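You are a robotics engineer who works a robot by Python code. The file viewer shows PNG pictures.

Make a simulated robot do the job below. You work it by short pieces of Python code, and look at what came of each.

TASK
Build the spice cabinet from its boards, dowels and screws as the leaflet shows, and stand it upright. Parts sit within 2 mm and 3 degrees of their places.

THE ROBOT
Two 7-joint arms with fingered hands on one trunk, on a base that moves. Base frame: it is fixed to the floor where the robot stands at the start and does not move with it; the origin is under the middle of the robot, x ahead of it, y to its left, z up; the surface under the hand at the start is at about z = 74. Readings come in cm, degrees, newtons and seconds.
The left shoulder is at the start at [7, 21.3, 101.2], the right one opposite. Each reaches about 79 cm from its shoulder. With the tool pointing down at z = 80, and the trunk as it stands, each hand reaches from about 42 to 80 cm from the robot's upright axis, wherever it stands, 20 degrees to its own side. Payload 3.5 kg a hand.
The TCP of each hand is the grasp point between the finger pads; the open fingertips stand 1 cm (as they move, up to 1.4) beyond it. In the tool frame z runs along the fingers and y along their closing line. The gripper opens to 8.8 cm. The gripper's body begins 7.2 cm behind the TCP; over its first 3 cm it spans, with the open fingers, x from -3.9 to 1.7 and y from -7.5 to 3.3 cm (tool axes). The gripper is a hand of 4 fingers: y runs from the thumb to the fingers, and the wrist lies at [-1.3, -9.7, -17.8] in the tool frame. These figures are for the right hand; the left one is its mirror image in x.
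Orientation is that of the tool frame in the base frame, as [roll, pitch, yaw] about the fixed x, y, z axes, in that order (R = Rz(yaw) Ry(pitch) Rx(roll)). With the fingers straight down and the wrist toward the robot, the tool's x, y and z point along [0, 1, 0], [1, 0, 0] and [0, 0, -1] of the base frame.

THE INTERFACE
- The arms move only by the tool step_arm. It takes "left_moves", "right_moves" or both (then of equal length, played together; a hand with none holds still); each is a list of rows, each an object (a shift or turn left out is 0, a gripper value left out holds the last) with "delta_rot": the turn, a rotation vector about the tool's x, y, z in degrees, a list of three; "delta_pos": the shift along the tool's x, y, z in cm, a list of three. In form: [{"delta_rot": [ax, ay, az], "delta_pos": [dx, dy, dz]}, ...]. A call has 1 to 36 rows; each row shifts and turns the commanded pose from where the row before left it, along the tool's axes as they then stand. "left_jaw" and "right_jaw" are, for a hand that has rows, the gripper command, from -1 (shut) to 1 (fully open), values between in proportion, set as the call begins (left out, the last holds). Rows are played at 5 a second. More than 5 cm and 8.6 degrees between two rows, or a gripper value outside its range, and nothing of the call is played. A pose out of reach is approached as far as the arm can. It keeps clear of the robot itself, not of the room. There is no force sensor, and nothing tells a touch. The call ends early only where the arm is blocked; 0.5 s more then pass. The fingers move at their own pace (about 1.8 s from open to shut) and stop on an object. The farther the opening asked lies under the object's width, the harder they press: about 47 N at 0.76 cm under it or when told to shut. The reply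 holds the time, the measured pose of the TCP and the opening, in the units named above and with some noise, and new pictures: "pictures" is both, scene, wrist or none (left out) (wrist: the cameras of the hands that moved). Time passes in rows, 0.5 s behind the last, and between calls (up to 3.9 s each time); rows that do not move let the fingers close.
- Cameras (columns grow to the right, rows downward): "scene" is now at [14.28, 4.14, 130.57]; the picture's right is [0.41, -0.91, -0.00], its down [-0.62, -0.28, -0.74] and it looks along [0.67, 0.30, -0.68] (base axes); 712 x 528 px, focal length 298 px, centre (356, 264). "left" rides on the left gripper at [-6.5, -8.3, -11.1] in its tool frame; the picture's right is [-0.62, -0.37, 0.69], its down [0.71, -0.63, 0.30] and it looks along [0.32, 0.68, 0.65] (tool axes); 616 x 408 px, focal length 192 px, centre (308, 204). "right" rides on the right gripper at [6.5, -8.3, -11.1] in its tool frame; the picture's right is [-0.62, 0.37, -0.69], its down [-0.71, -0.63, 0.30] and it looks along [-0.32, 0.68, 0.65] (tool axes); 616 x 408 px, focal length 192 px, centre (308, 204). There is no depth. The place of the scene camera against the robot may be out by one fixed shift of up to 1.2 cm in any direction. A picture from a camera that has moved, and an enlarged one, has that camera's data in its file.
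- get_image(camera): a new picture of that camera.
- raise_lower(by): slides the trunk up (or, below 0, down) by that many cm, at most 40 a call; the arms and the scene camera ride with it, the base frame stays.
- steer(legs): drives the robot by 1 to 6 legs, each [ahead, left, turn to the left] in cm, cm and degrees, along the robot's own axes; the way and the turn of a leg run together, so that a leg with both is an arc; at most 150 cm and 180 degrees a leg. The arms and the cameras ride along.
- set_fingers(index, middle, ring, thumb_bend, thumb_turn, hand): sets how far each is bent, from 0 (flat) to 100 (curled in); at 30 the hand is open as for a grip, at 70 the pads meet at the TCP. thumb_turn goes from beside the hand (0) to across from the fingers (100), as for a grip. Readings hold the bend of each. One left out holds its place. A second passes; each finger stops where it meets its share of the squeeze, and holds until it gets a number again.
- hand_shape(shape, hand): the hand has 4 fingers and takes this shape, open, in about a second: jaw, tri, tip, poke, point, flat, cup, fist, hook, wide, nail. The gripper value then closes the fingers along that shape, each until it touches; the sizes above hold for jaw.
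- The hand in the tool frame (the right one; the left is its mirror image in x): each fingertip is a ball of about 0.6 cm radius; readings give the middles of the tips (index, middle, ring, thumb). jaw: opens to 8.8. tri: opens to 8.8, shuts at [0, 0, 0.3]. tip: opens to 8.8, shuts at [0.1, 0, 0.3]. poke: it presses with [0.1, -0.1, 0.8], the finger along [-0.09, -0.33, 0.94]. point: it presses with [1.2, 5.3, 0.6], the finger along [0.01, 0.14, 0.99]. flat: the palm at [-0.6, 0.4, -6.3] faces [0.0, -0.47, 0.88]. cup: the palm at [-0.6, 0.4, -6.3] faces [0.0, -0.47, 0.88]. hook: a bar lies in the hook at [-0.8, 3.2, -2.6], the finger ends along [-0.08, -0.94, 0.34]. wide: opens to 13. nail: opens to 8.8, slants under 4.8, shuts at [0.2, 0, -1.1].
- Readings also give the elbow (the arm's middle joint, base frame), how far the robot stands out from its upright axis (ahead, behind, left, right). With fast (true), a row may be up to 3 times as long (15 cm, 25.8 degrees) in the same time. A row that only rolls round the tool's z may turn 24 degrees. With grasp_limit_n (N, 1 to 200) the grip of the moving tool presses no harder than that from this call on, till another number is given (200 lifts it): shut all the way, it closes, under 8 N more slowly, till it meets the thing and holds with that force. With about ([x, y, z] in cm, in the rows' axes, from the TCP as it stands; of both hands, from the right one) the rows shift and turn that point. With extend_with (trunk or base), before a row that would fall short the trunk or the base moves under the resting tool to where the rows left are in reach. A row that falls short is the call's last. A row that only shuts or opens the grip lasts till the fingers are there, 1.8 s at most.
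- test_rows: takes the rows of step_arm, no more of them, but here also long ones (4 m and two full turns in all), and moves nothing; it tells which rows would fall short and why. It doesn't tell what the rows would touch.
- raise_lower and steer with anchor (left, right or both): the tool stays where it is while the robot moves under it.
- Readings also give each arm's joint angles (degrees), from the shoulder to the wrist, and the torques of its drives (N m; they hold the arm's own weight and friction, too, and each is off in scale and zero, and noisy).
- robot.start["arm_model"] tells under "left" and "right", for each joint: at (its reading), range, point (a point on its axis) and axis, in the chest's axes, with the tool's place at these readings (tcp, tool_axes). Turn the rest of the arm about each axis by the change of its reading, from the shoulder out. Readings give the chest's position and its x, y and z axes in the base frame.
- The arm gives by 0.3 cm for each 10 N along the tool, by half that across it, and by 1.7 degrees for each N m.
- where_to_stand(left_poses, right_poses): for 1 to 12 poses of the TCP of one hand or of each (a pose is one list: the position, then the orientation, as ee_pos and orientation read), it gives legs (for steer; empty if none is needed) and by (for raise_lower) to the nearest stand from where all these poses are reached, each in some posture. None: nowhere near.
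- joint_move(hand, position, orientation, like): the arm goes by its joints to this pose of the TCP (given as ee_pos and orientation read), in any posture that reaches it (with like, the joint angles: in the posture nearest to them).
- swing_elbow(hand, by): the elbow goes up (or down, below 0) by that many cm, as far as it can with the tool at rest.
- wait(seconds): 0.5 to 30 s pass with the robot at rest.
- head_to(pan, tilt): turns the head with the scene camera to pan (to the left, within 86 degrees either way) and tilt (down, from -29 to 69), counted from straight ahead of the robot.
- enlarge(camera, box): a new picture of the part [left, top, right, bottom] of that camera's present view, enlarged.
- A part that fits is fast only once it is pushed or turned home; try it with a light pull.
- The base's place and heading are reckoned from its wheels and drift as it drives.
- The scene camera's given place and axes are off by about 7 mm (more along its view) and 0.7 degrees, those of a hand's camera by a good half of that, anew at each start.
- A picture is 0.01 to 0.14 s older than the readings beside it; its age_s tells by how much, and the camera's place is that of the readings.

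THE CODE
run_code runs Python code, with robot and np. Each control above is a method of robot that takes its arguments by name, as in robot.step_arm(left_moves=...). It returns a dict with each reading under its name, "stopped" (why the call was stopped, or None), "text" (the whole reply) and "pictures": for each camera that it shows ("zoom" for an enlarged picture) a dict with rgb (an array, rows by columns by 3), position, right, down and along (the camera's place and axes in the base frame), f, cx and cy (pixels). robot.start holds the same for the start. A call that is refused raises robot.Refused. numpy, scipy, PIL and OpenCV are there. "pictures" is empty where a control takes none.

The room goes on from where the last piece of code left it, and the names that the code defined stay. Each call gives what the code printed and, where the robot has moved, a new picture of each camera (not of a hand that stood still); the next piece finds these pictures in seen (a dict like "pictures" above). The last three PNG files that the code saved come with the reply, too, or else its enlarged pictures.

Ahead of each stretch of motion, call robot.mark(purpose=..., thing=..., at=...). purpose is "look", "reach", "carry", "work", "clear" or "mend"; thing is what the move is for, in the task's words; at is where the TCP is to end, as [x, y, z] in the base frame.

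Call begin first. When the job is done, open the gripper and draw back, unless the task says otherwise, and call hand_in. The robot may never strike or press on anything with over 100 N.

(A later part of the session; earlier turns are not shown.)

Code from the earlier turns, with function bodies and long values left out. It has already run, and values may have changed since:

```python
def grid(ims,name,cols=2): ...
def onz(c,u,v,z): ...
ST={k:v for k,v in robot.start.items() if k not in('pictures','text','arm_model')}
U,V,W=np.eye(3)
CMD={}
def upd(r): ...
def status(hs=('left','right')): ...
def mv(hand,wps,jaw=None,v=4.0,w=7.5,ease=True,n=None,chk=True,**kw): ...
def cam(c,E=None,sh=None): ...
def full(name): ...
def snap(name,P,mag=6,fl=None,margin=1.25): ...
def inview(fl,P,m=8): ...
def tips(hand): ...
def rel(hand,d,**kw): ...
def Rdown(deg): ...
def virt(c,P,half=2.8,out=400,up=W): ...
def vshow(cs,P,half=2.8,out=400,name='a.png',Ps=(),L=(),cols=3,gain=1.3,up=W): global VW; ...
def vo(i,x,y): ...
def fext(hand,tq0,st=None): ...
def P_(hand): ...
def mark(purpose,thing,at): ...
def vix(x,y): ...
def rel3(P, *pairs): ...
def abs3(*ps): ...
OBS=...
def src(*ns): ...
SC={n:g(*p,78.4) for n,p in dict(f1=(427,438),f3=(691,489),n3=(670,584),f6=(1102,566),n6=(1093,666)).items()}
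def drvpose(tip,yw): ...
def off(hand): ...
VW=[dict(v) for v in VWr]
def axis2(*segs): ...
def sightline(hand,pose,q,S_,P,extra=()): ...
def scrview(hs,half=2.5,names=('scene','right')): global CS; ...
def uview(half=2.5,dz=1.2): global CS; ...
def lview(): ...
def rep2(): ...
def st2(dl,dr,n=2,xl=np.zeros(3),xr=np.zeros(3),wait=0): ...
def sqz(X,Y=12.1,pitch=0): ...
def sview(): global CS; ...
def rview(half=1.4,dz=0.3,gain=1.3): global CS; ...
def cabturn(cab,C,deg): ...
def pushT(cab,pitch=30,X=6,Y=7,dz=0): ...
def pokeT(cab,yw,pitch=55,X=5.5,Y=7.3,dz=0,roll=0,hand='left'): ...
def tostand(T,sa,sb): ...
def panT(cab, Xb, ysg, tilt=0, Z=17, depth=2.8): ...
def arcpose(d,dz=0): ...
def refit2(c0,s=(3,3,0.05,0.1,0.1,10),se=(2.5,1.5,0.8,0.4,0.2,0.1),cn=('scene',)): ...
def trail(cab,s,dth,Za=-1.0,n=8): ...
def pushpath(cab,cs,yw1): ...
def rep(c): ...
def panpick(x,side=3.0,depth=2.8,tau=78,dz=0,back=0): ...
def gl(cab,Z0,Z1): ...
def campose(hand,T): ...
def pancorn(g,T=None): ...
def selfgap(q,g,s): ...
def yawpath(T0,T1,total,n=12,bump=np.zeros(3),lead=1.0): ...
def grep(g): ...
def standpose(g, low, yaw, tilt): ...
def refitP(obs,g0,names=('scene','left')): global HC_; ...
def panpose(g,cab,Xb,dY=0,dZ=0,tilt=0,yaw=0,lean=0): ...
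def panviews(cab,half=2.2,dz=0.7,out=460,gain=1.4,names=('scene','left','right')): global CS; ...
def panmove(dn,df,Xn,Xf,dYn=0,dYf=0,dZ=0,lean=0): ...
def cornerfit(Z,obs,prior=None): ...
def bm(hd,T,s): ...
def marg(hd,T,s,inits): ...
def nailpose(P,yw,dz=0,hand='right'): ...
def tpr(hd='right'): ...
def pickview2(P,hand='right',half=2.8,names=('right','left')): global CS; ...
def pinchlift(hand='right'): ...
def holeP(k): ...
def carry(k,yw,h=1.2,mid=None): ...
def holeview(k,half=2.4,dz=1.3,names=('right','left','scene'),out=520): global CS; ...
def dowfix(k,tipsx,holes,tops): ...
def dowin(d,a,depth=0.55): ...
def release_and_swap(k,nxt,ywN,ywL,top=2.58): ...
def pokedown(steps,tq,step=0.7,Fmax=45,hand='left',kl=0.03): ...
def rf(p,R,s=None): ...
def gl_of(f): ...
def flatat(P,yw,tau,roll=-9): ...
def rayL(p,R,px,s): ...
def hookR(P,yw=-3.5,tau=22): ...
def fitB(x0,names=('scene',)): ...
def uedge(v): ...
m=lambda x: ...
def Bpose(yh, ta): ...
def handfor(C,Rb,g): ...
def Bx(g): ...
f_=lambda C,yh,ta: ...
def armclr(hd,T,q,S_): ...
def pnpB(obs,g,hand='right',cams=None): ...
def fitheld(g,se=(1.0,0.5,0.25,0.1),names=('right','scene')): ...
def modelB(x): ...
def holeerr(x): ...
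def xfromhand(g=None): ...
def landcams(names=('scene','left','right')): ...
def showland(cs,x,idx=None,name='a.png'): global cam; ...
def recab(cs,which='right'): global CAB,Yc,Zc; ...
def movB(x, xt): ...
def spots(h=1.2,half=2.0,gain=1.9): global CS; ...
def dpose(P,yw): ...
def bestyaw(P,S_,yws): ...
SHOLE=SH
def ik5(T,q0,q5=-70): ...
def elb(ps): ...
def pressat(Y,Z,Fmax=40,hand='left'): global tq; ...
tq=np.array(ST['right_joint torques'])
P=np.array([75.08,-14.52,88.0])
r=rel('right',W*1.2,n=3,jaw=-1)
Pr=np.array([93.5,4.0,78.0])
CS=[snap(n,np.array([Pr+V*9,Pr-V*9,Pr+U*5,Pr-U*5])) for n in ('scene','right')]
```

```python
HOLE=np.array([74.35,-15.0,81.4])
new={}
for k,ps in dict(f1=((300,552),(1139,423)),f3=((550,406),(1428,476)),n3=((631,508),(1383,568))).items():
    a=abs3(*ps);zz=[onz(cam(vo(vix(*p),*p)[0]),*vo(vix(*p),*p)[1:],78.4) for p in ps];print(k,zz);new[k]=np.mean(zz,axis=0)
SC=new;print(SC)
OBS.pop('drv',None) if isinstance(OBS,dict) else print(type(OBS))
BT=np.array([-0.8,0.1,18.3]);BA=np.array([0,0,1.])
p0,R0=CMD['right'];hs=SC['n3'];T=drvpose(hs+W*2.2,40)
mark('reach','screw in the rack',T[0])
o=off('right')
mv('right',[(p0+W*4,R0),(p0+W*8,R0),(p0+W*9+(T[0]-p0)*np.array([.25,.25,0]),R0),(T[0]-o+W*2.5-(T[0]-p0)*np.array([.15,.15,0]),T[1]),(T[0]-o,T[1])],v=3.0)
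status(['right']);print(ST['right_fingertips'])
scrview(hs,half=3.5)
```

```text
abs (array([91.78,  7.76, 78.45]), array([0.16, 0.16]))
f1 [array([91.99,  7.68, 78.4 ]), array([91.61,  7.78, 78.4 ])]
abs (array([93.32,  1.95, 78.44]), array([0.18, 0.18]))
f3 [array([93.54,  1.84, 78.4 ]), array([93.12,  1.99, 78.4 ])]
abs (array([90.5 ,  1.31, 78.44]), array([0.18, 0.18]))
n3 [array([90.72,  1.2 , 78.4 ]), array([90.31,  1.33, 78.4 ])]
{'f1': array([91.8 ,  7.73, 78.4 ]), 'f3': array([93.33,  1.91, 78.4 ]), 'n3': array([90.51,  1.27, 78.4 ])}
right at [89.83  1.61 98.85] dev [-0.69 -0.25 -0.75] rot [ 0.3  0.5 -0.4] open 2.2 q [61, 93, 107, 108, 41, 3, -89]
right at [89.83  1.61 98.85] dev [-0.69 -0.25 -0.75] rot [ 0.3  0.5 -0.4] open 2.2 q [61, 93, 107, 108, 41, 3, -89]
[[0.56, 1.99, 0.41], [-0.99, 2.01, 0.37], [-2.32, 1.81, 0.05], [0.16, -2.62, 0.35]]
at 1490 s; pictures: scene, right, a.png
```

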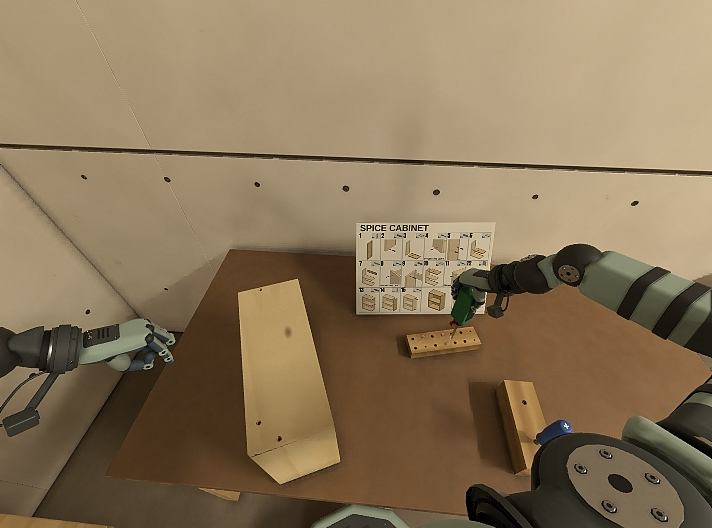

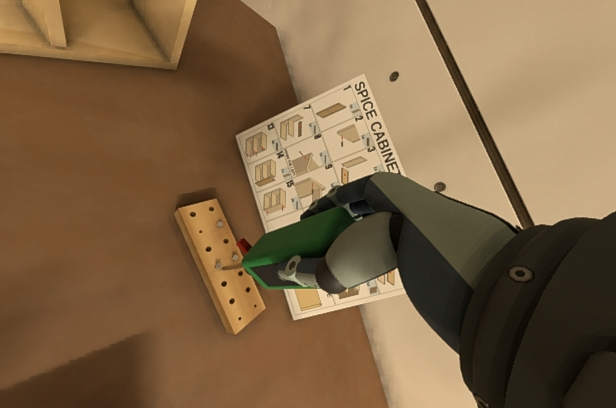

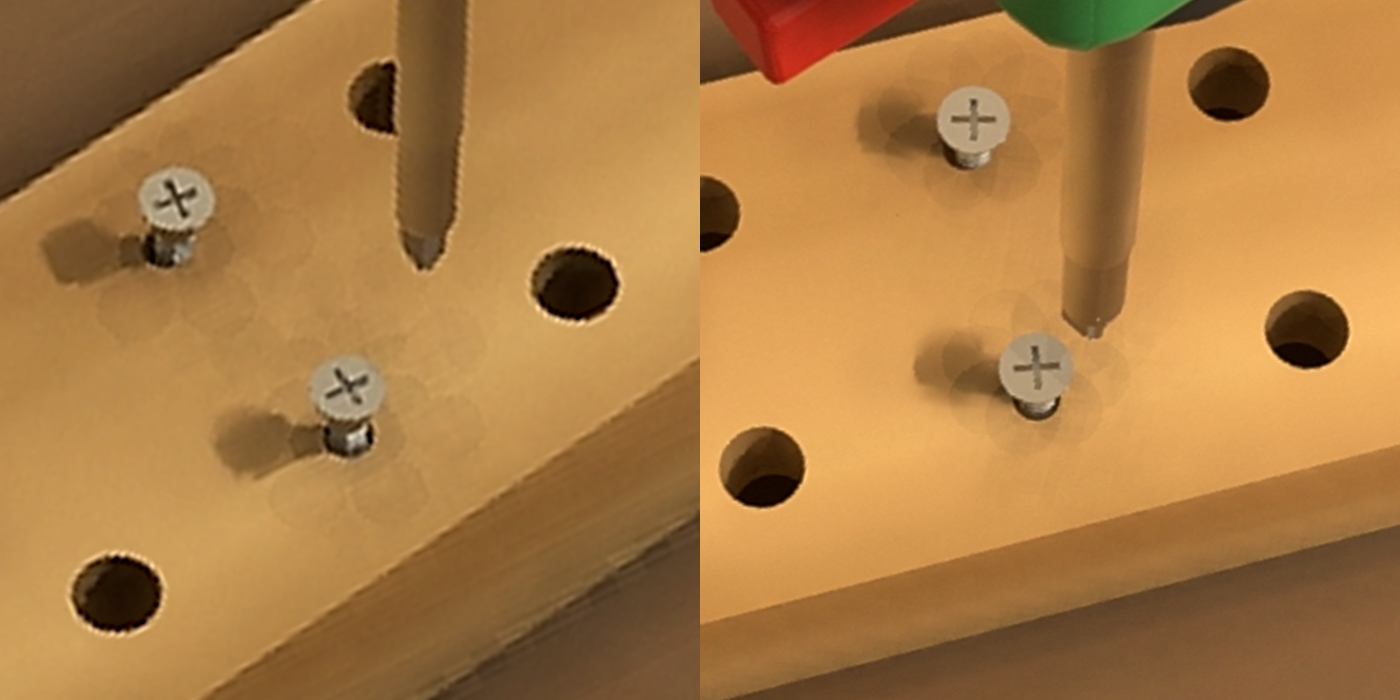

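```python
tip=abs3((424,268),(1092,336));hd_=abs3((347,387),(1036,367))
d=rel3(hs+W*1,((424,268),(347,387)),((1092,336),(1036,367)))
ax=axis2(((433,0),(427,225)),((1109,50),(1094,290)))
p,R=P_('right');print('BT',R.T@(tip-p),'BA',R.T@(-ax))
for v in VW: print(v['p'],v['M'].round(2).tolist())
fl=full('left');print(inview(fl,hs,0),fl['p'])
```

```text
abs (array([89.76,  0.85, 81.67]), array([0.05, 0.05]))
abs (array([90.46,  1.37, 78.89]), array([0.06, 0.06]))
rel [ 0.7   0.54 -2.78] res [-0.01 -0.01  0.01  0.01]
axis [ 0.   -0.01  1.  ]
BT [-0.68 -0.48 17.17] BA [0.   0.01 1.  ]
[ 44.25  22.14 156.67] [[-0.41, -0.76, 0.5], [-0.91, 0.34, -0.23], [0.0, -0.55, -0.84]]
[ 79.12   1.39 110.11] [[-0.01, -0.94, 0.35], [-1.0, 0.01, -0.0], [0.0, -0.35, -0.94]]
True [ 52.31  61.57 117.74]
at 1490 s; pictures: none, as the robot has not moved
```

```python
rel('right',np.array([0.65,0.54,-1.7]),v=1.0,quiet=True)
def scrview3(hs,half=1.8,names=('scene','right','left'),dz=0.5,out=600):
    global CS
    P=hs+W*dz;CS=[snap(n,np.array([P-W*2,P+W*2,P+V*2,P-V*2,P+U*2,P-U*2])) for n in names];vshow(CS,P,half=half,out=out)
scrview3(hs);status(['right'])
```

```text
right at [90.64  2.32 97.19] dev [-0.54 -0.08 -0.71] rot [ 0.3  0.5 -0.4] open 2.2 q [60, 91, 105, 105, 39, 4, -90]
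at 1491 s; pictures: scene, right, a.png
```

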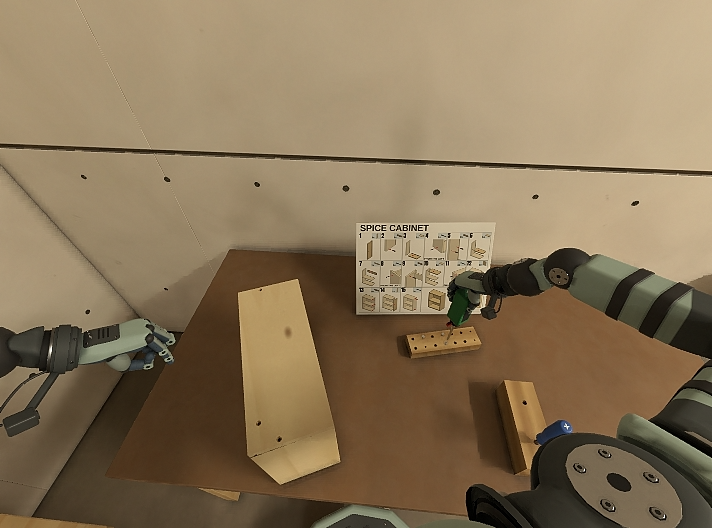

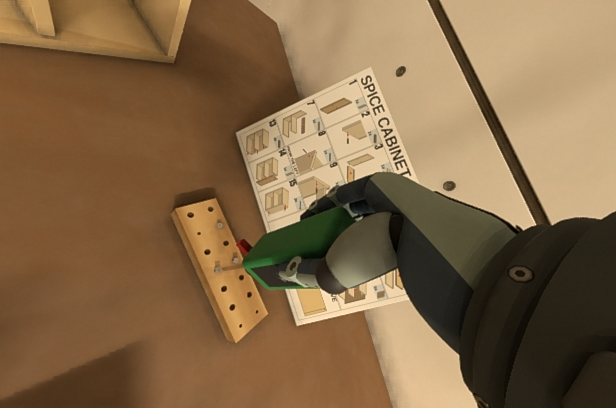

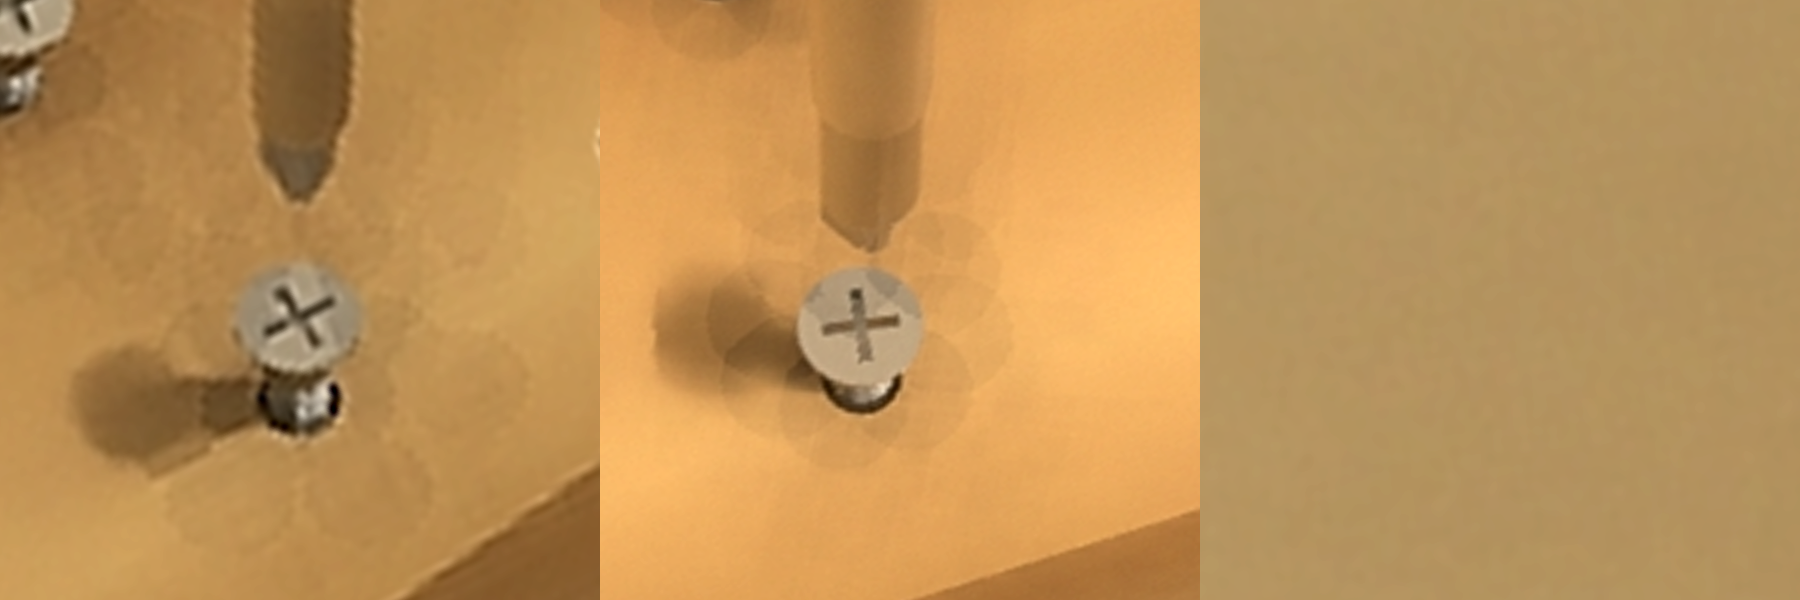

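```python
d=rel3(hs+W*0.5,((300,200),(298,316)),((870,249),(861,325)))
mark('work','screw in the rack',P_('right')[0]+d)
tq=np.array(ST['right_joint torques']);z0=P_('right')[0][2]
rel('right',np.array([d[0],d[1],d[2]+0.25]),v=0.6,quiet=True)
tq=np.array(ST['right_joint torques'])
for i in range(7):
    rel('right',-W*0.2,n=1,quiet=True);F=fext('right',tq);print(i,(P_('right')[0][2]-z0).round(2),F)
    if F[2]>8: break
scrview3(hs,names=('scene','right'),dz=0.2,out=700)
```

```text
rel [-0.08  0.05 -1.13] res [-0.01 -0.    0.    0.  ]
0 -1.22 [ 2.05  1.77 -3.5 ]
1 -1.44 [ 2.06  1.51 -2.52]
2 -1.64 [0.28 0.72 0.52]
3 -1.55 [1.56 1.6  2.51]
4 -1.58 [-0.2   0.46  8.11]
at 1495 s; pictures: scene, right, a.png
```

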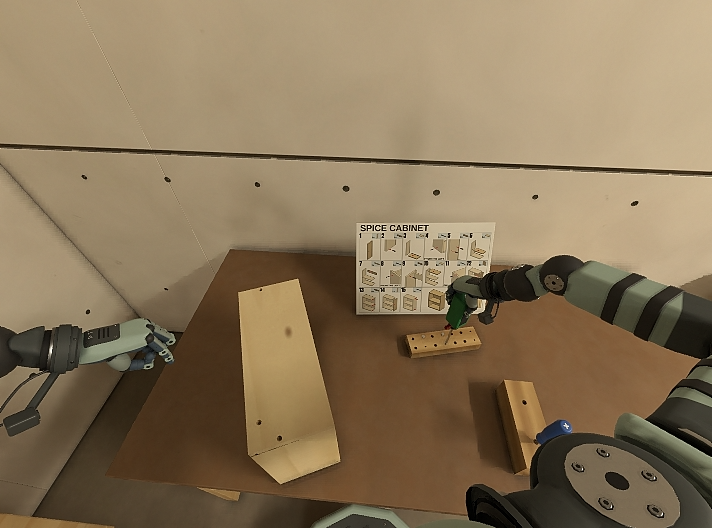

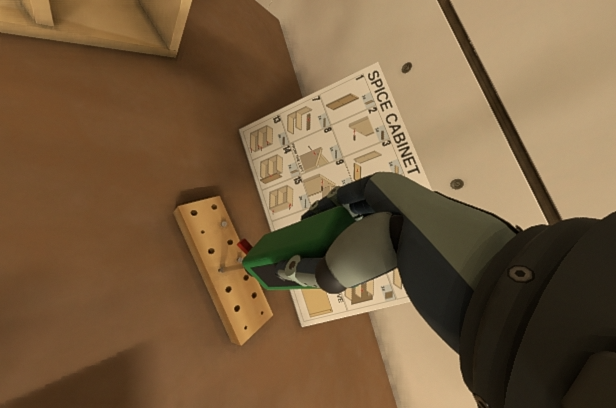

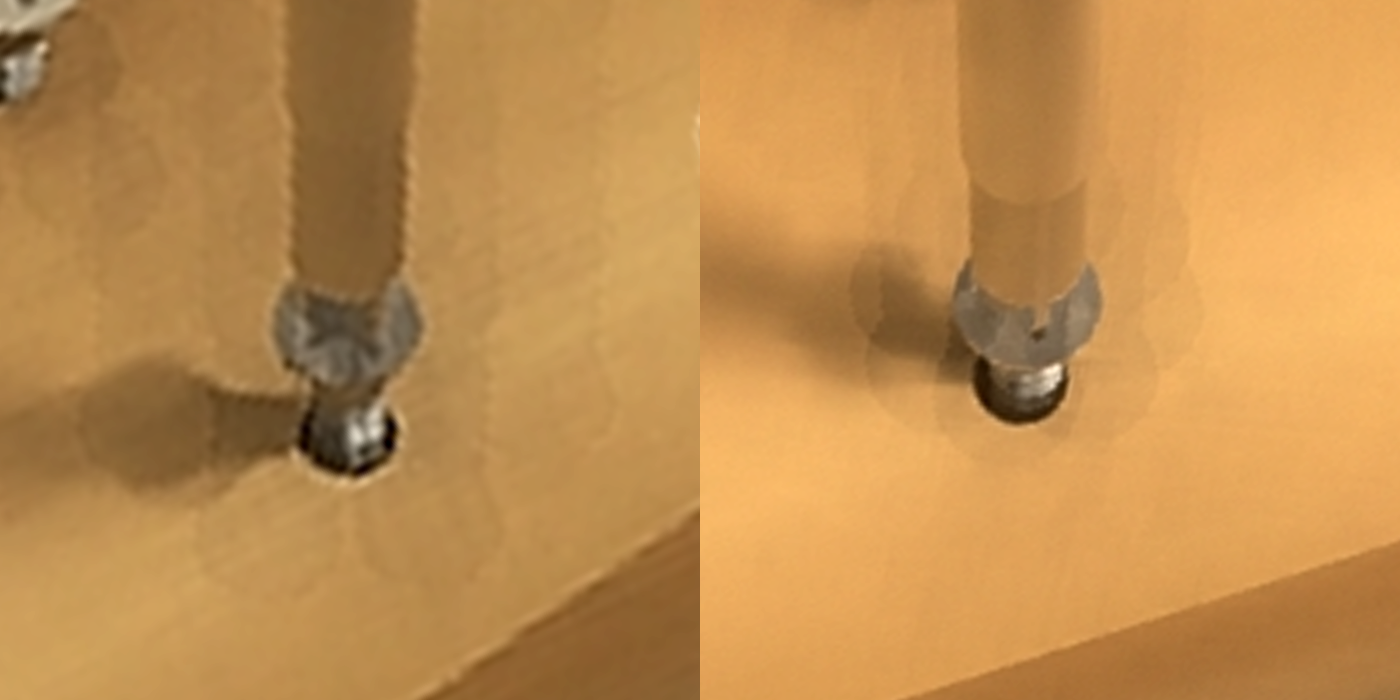

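```python
mark('carry','screw',P_('right')[0]+W*4)
rel('right',W*4.0,v=0.8,quiet=True)
status(['right'])
scrview3(hs+W*2.5,names=('scene','right'),dz=0.0,out=700,half=3.5)
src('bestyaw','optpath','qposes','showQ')
```

```text
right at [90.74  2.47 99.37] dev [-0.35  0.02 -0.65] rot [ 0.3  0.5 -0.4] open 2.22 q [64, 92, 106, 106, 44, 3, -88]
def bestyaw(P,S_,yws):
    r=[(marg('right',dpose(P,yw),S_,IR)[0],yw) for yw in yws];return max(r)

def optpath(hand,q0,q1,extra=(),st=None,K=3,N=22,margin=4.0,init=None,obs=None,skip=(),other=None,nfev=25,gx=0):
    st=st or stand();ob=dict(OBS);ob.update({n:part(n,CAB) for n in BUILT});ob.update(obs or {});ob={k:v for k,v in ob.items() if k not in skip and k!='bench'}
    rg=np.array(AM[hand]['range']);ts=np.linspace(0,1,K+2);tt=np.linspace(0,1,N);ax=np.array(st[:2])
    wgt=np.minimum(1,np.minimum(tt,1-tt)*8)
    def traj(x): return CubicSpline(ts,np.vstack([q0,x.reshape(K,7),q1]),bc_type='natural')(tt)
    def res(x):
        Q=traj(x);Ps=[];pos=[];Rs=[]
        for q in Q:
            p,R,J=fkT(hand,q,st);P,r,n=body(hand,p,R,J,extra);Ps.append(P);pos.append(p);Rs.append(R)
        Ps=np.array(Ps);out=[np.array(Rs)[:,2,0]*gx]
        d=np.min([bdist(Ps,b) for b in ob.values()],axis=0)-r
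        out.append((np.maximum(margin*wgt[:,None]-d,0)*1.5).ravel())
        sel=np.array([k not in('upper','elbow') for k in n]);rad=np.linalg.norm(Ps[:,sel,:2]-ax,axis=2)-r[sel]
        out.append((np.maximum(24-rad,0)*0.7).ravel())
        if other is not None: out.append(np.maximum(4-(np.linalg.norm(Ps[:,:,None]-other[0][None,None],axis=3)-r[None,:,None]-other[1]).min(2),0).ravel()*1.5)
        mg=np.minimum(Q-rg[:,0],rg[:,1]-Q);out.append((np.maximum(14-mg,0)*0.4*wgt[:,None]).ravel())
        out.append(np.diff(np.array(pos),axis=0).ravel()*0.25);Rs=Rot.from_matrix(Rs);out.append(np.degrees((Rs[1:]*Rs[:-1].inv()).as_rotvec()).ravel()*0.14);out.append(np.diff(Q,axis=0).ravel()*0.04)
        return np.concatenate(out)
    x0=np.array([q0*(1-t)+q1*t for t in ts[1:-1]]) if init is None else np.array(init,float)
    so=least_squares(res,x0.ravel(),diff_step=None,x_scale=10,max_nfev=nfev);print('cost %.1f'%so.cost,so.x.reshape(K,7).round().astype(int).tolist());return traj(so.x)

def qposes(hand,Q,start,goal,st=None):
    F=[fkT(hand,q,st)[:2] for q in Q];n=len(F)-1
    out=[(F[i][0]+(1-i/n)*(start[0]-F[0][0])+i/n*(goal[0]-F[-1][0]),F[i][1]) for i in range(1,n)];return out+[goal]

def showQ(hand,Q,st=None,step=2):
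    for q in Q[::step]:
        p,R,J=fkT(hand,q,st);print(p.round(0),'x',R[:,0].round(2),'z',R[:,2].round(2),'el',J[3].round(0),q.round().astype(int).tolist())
at 1496 s; pictures: scene, right, a.png
```

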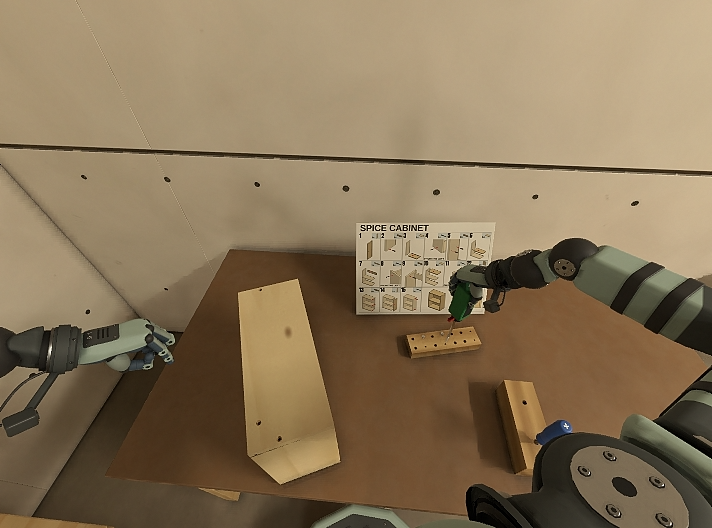

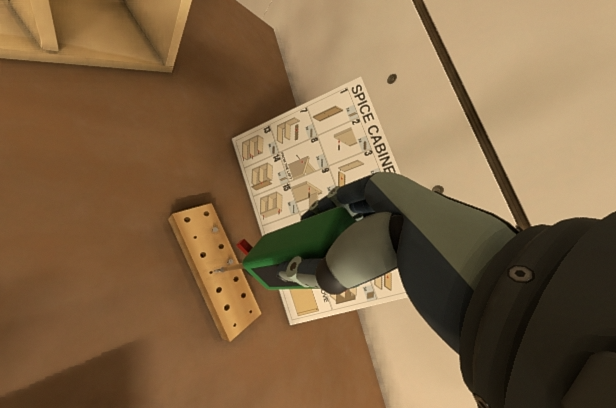

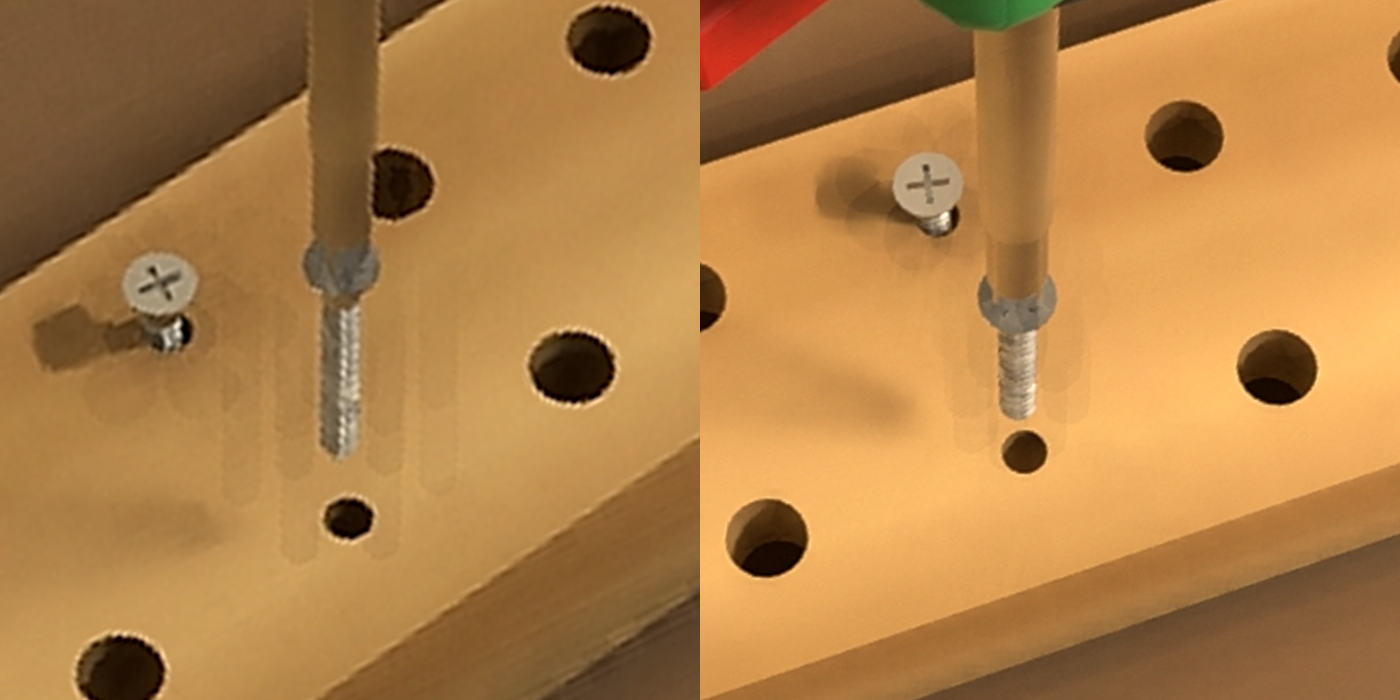

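```python
BT=np.array([-0.68,-0.45,17.55]);BA=np.array([0,0.005,1.]);BA/=np.linalg.norm(BA)
H=SHOLE['sB'];print(H)
T=drvpose(H+W*(3.05+1.8),70);o=off('right');p0,R0=CMD['right']
mark('carry','screw',T[0])
wps=[(p0+W*4,R0),(np.array([89,12,116.]),Rdown(47)),(np.array([87,27,126.]),Rdown(58)),(np.array([86,42,T[0][2]+2.2]),Rdown(67)),(T[0]-o,T[1])]
mv('right',wps,v=3.0)
status(['right'])
scrview3(H,half=4,dz=2.0)
```

```text
[ 85.78  49.79 102.17]
right at [ 85.87  50.44 124.44] dev [ 0.2  -0.07 -0.79] rot [ 0.2  0.5 -0.6] open 2.2 q [122, 2, 69, 48, 56, -30, -70]
right at [ 85.87  50.44 124.44] dev [ 0.2  -0.07 -0.79] rot [ 0.2  0.5 -0.6] open 2.2 q [122, 2, 69, 48, 56, -30, -70]
at 1502 s; pictures: scene, right, a.png
```

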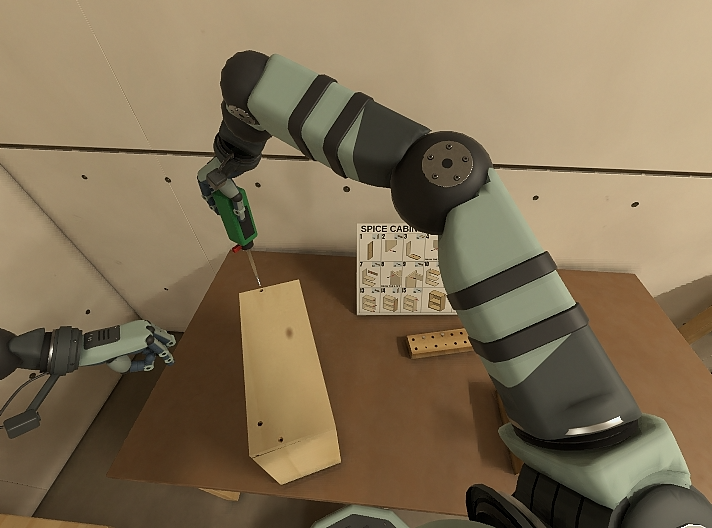

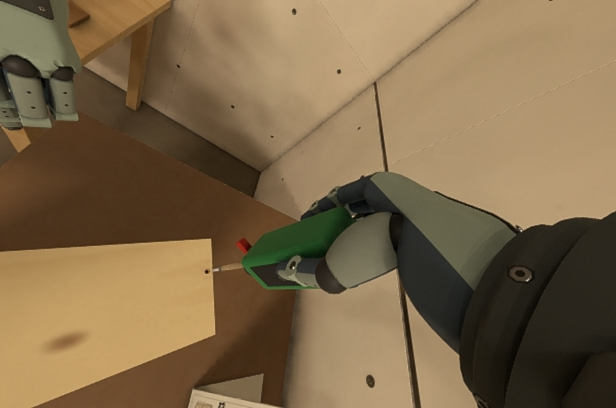

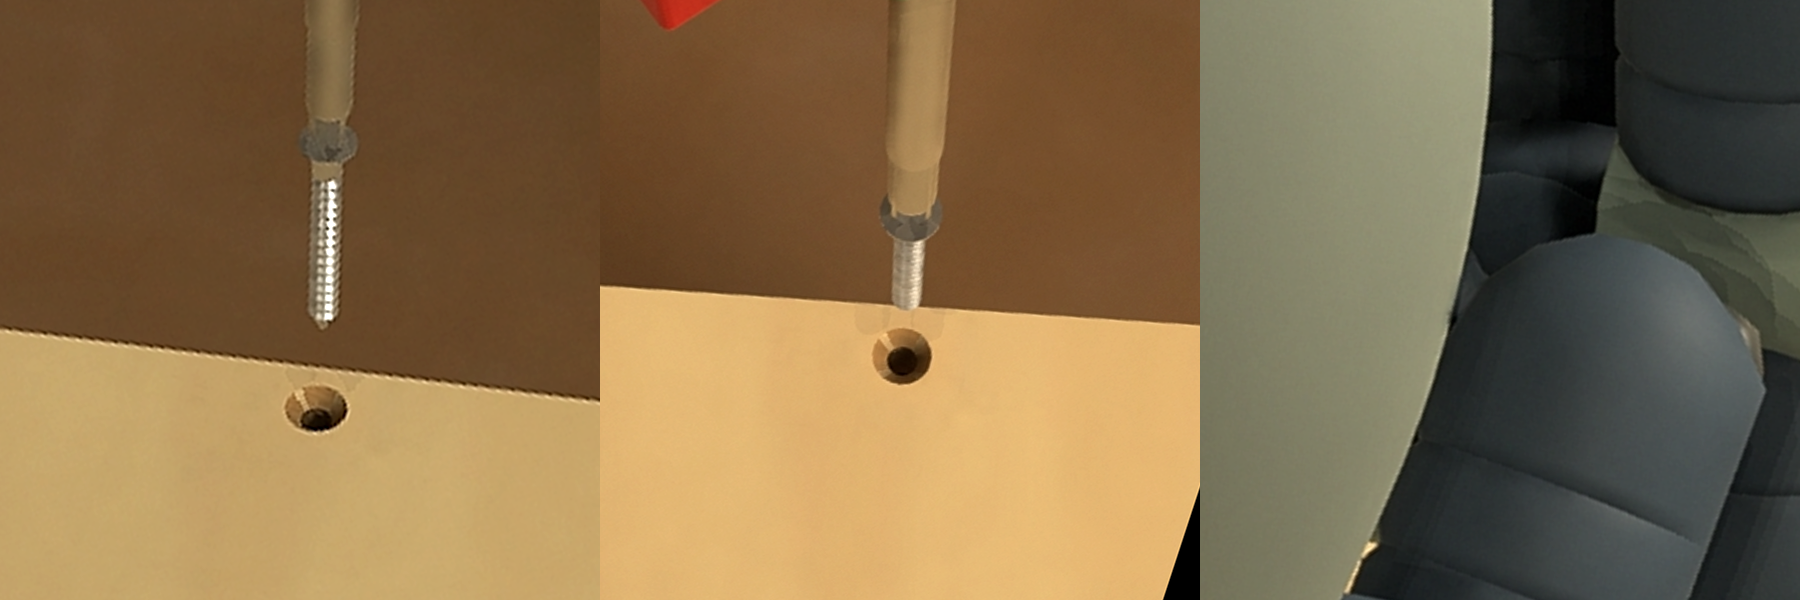

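```python
d1=rel3(H+W*1,((321,330),(316,409)),((906,306),(902,356)))
hd_=abs3((328,143),(911,216));tp=abs3((321,330),(906,306));ho=abs3((316,409),(902,356))
print(hd_-tp,ho-tp)
for v in VW: print(v['p'])
for i,(ph,pt,pho) in enumerate((((328,143),(321,330),(316,409)),((911,216),(906,306),(902,356)))):
    k=cam(VW[i]);o_=VW[i]['off']
    h0=onz(k,*(np.array(pho)-o_),102.17)
    for zt in (103.6,103.9,104.2):
        print(i,zt,onz(k,*(np.array(pt)-o_),zt)-h0,onz(k,*(np.array(ph)-o_),zt+3.5)-h0)
```

```text
rel [-0.29 -0.1  -1.23] res [-0.01  0.    0.01 -0.  ]
abs (array([ 86.03,  49.64, 106.99]), array([0.11, 0.11]))
abs (array([ 86.03,  49.72, 103.39]), array([0.09, 0.09]))
abs (array([ 85.71,  49.6 , 102.16]), array([0.1, 0.1]))
[ 0.   -0.08  3.6 ] [-0.31 -0.12 -1.22]
[ 44.34  22.5  156.92]
[ 76.43  44.8  135.66]
[ 52.35  62.16 117.52]
0 103.6 [0.15 0.02 1.43] [ 0.23 -0.02  4.93]
0 103.9 [-0.09 -0.13  1.73] [-0.02 -0.18  5.23]
0 104.2 [-0.32 -0.28  2.03] [-0.27 -0.34  5.53]
1 103.6 [0.26 0.08 1.43] [0.28 0.03 4.93]
1 103.9 [0.17 0.03 1.73] [ 0.18 -0.02  5.23]
1 104.2 [ 0.08 -0.01  2.03] [ 0.08 -0.08  5.53]
at 1502 s; pictures: none, as the robot has not moved
```

```python
rel('right',np.array([-0.25,-0.08,-1.05]),v=0.6,quiet=True)
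status(['right'])
scrview3(H,half=2.5,dz=1.2,names=('scene','right'),out=700)
```

```text
right at [ 85.58  50.42 123.38] dev [ 0.15 -0.02 -0.8 ] rot [ 0.1  0.4 -0.6] open 2.2 q [121, 4, 70, 52, 55, -28, -69]
at 1503 s; pictures: scene, right, a.png
```

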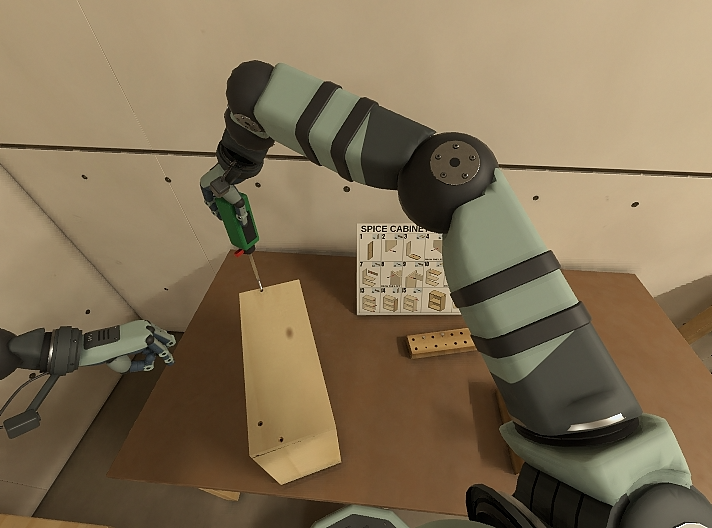

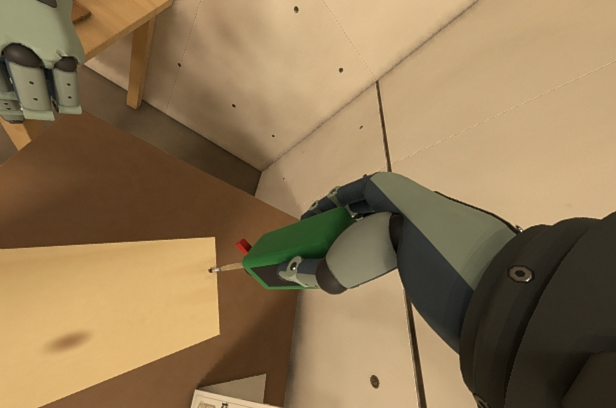

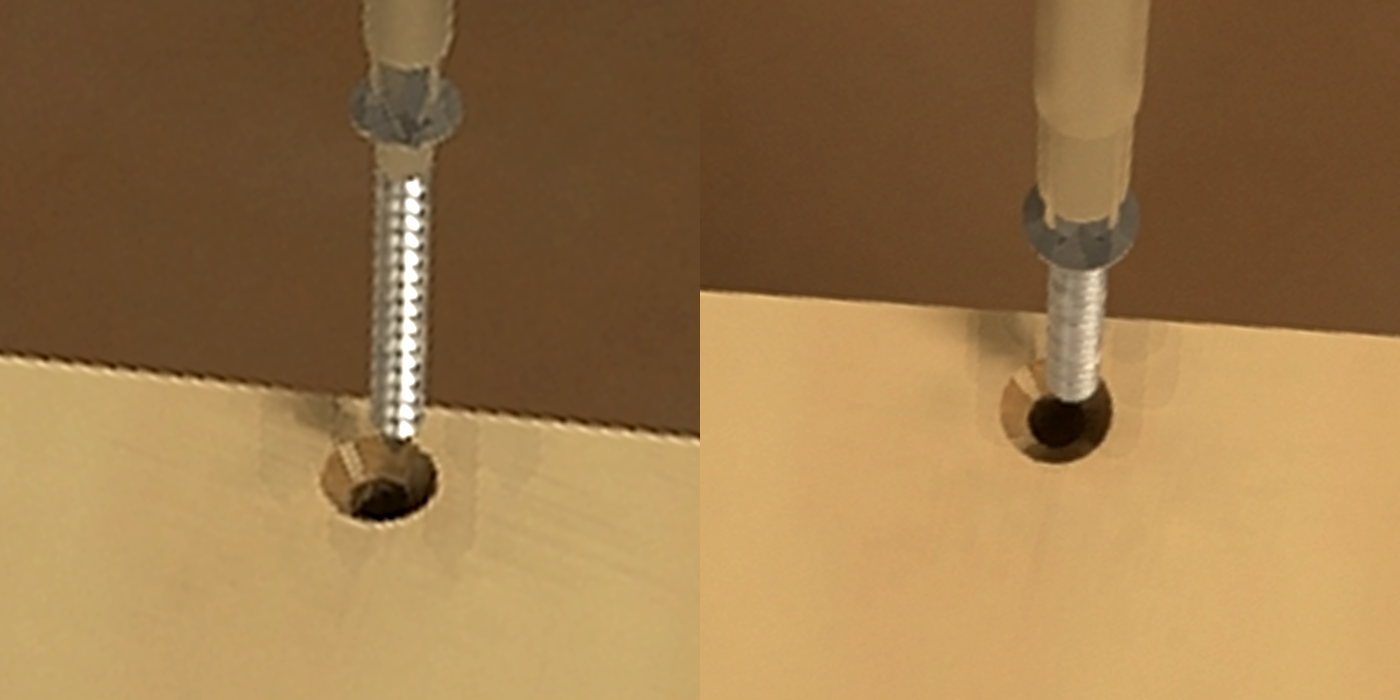

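```python
d=rel3(H+W*0.2,((396,452),(379,479)),((1073,398),(1056,412)))
mark('work','screw',P_('right')[0]-W*3.7)
Z0=P_('right')[0][2]+d[2]   # TCP height with the point at the surface
rel('right',np.array([d[0],d[1],-0.6]),v=0.4,quiet=True)
rel('right',-W*0.7,v=0.5,quiet=True);tqS=np.array(ST['right_joint torques'])
def feed(n,step=0.35,Fmax=24,rows_=2):
    for i in range(n):
        rel('right',-W*step,n=rows_,quiet=True);F=fext('right',tqS)
        print(i,'in %.2f'%(Z0-P_('right')[0][2]),'F',F,P_('right')[0][:2],ST['right_opening'],ST.get('stopped'))
        if F[2]>Fmax: break
feed(8,Fmax=18)
scrview3(H,half=2.5,dz=1.2,names=('scene','right'),out=700)
```

```text
rel [-0.07  0.1  -0.29] res [-0.  0.  0. -0.]
0 in 1.40 F [-0.17 -0.75  0.42] [85.49 50.53] 2.2 None
1 in 1.90 F [ 0.01 -0.64  1.3 ] [85.38 50.52] 2.2 None
2 in 1.95 F [-0.03 -1.25  7.3 ] [85.33 50.52] 2.14 None
3 in 1.74 F [-0.91 -1.87 11.86] [85.37 50.44] 2.24 None
4 in 1.93 F [-0.82 -1.51 14.97] [85.35 50.4 ] 2.23 None
5 in 2.10 F [-1.05 -2.   17.52] [85.16 50.35] 2.27 None
6 in 2.29 F [-1.22 -1.73 20.62] [85.3  50.51] 2.28 None
at 1510 s; pictures: scene, right, a.png
```

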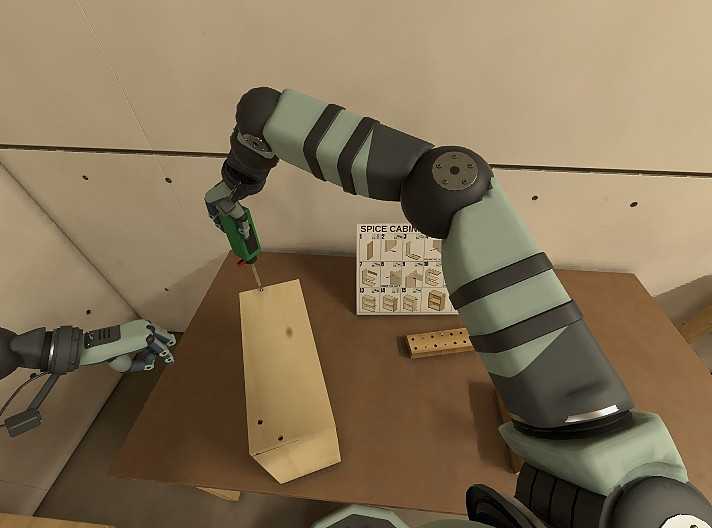

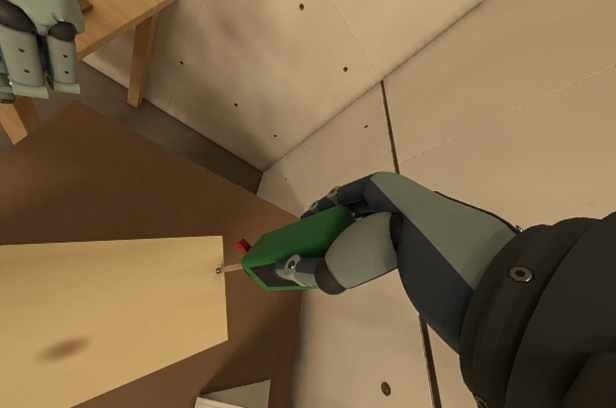

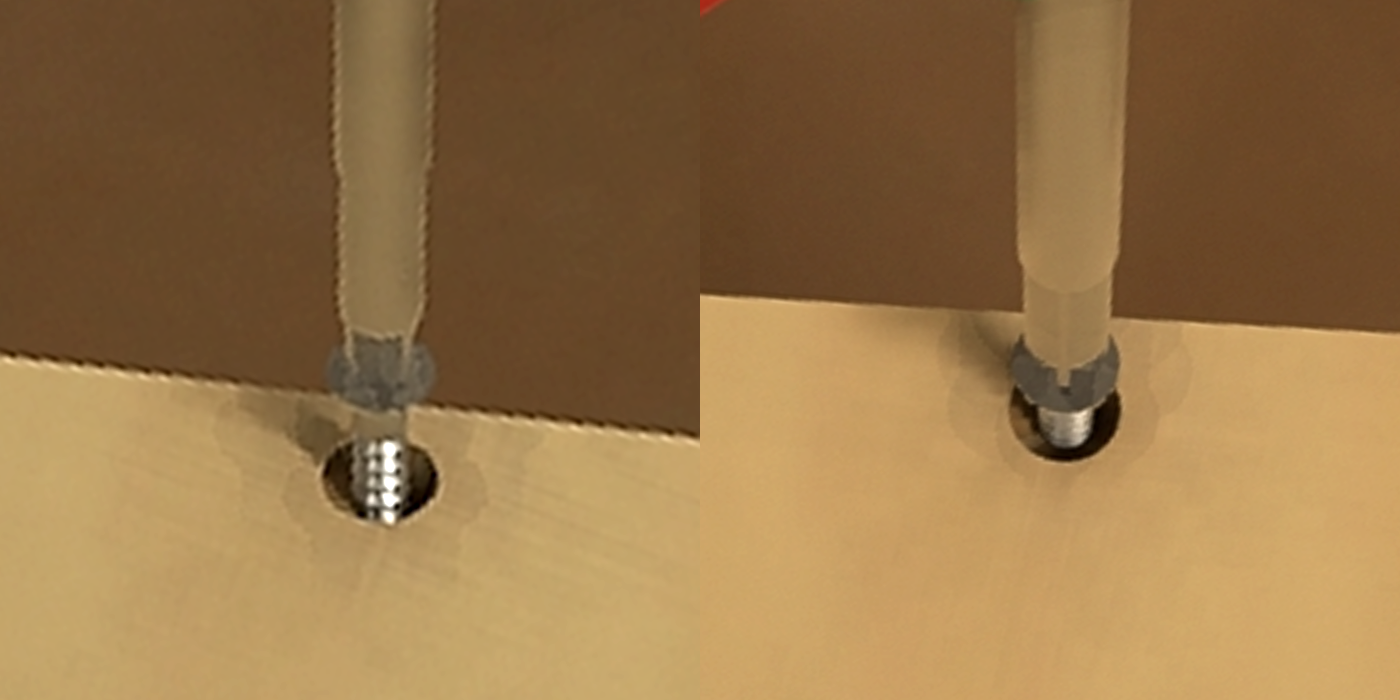

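```python
feed(7,Fmax=31,rows_=2)
scrview3(H,half=2.5,dz=1.2,names=('scene','right'),out=700)
```

```text
0 in 2.75 F [-1.07 -1.23 19.45] [85.33 50.55] 2.24 None
1 in 2.92 F [-1.54 -1.34 21.77] [85.24 50.57] 2.3 None
2 in 3.30 F [-0.71 -0.36 23.55] [85.36 50.57] 2.35 None
3 in 3.56 F [-0.6   1.37 24.93] [85.23 50.6 ] 2.35 None
4 in 3.68 F [-0.99  2.69 26.15] [85.2  50.74] 2.36 None
5 in 3.92 F [-0.73  3.54 28.58] [85.11 50.82] 2.36 None
6 in 4.18 F [-1.33  6.84 30.05] [85.05 51.07] 2.36 None
at 1519 s; pictures: scene, right, a.png
```

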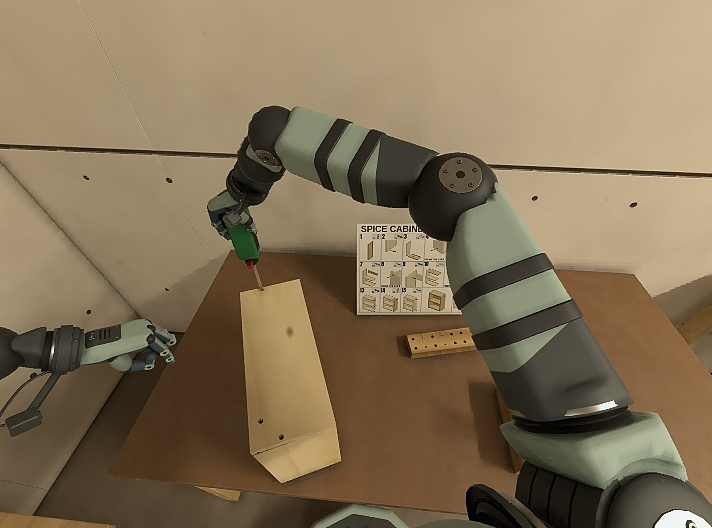

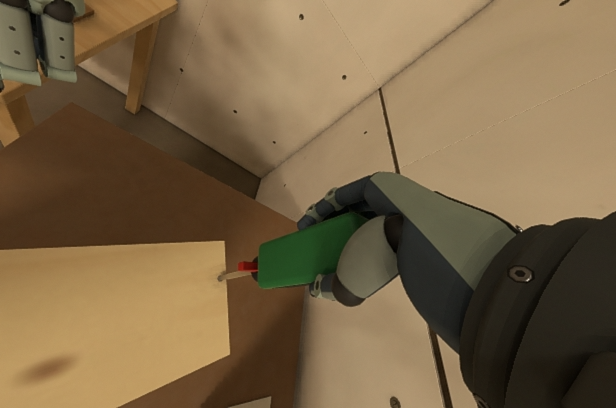

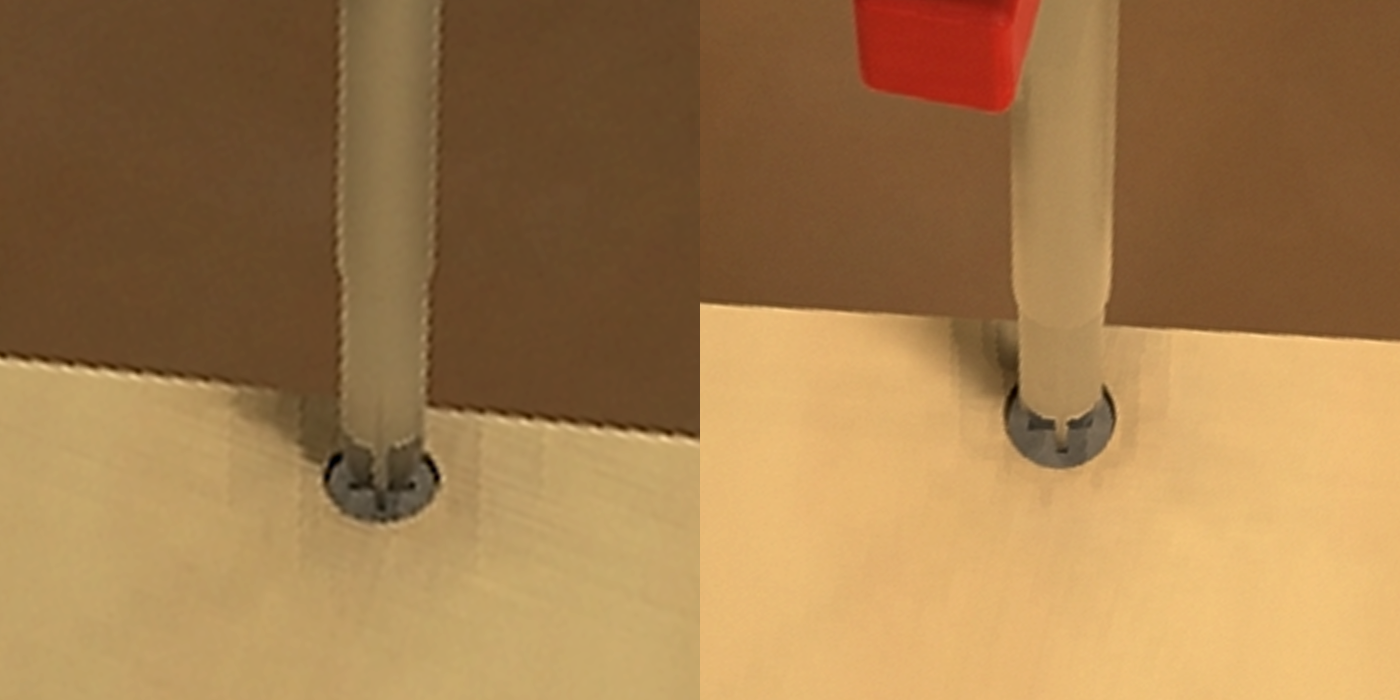

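```python
def scrzoom(H,names=('scene','right')): return [virt(snap(n,np.array([H-W,H+W,H+V,H-V])),H,1.0,400,W) for n in names]
A=scrzoom(H)
feed(1,step=0.3,Fmax=31,rows_=2)
B=scrzoom(H)
grid([np.clip(v['rgb']*1.3,0,255).astype(np.uint8) for v in A+B],'a.png',cols=4)
print(ST['right_fingertips']);status(['right'])
```

```text
0 in 4.20 F [-1.77  6.27 33.18] [85.06 51.02] 2.34 None
[[0.56, 1.13, 0.05], [-0.74, 2.05, 0.18], [-2.04, 3.1, -0.05], [-2.76, -2.39, -0.5]]
right at [ 85.06  51.02 118.89] dev [-0.3   0.49  1.21] rot [ 2.8 -0.2  1.1] open 2.34 q [114, 9, 74, 60, 51, -18, -69]
at 1519 s; pictures: scene, a.png
```

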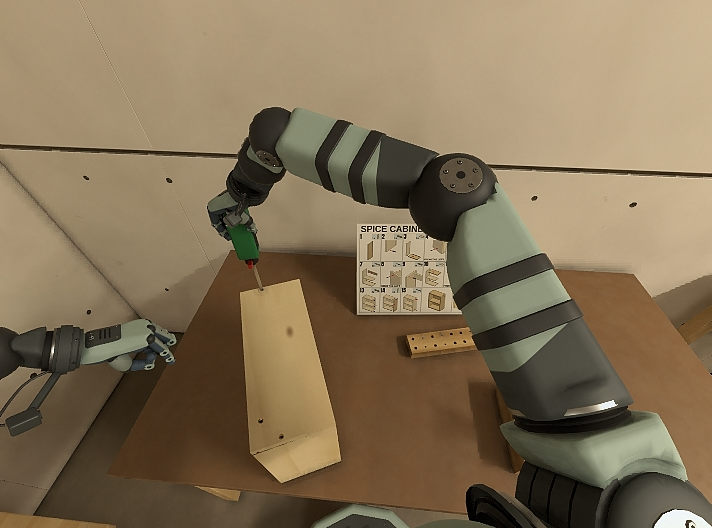

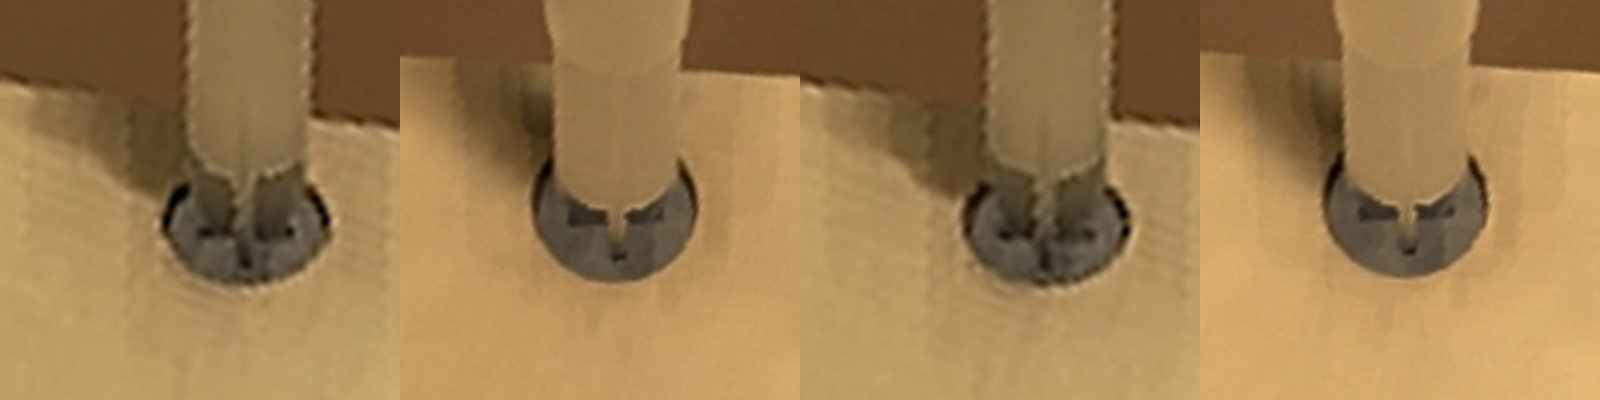

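```python
mark('clear','screw',P_('right')[0]+W*4)
rel('right',W*2.0,v=0.8,quiet=True);rel('right',W*3.5,v=1.5,quiet=True)
status(['right']);print(ST['right_fingertips'])
scrview3(H,half=6,dz=5,names=('scene','right'),out=800)
```

```text
right at [ 85.5   50.38 122.23] dev [ 0.14 -0.16 -0.95] rot [-0.1  0.3 -0.6] open 2.22 q [120, 4, 72, 53, 56, -26, -69]
[[0.58, 1.07, 0.22], [-0.86, 2.07, 0.26], [-2.07, 3.07, 0.07], [-2.83, -2.36, -0.45]]
at 1522 s; pictures: scene, right, a.png
```

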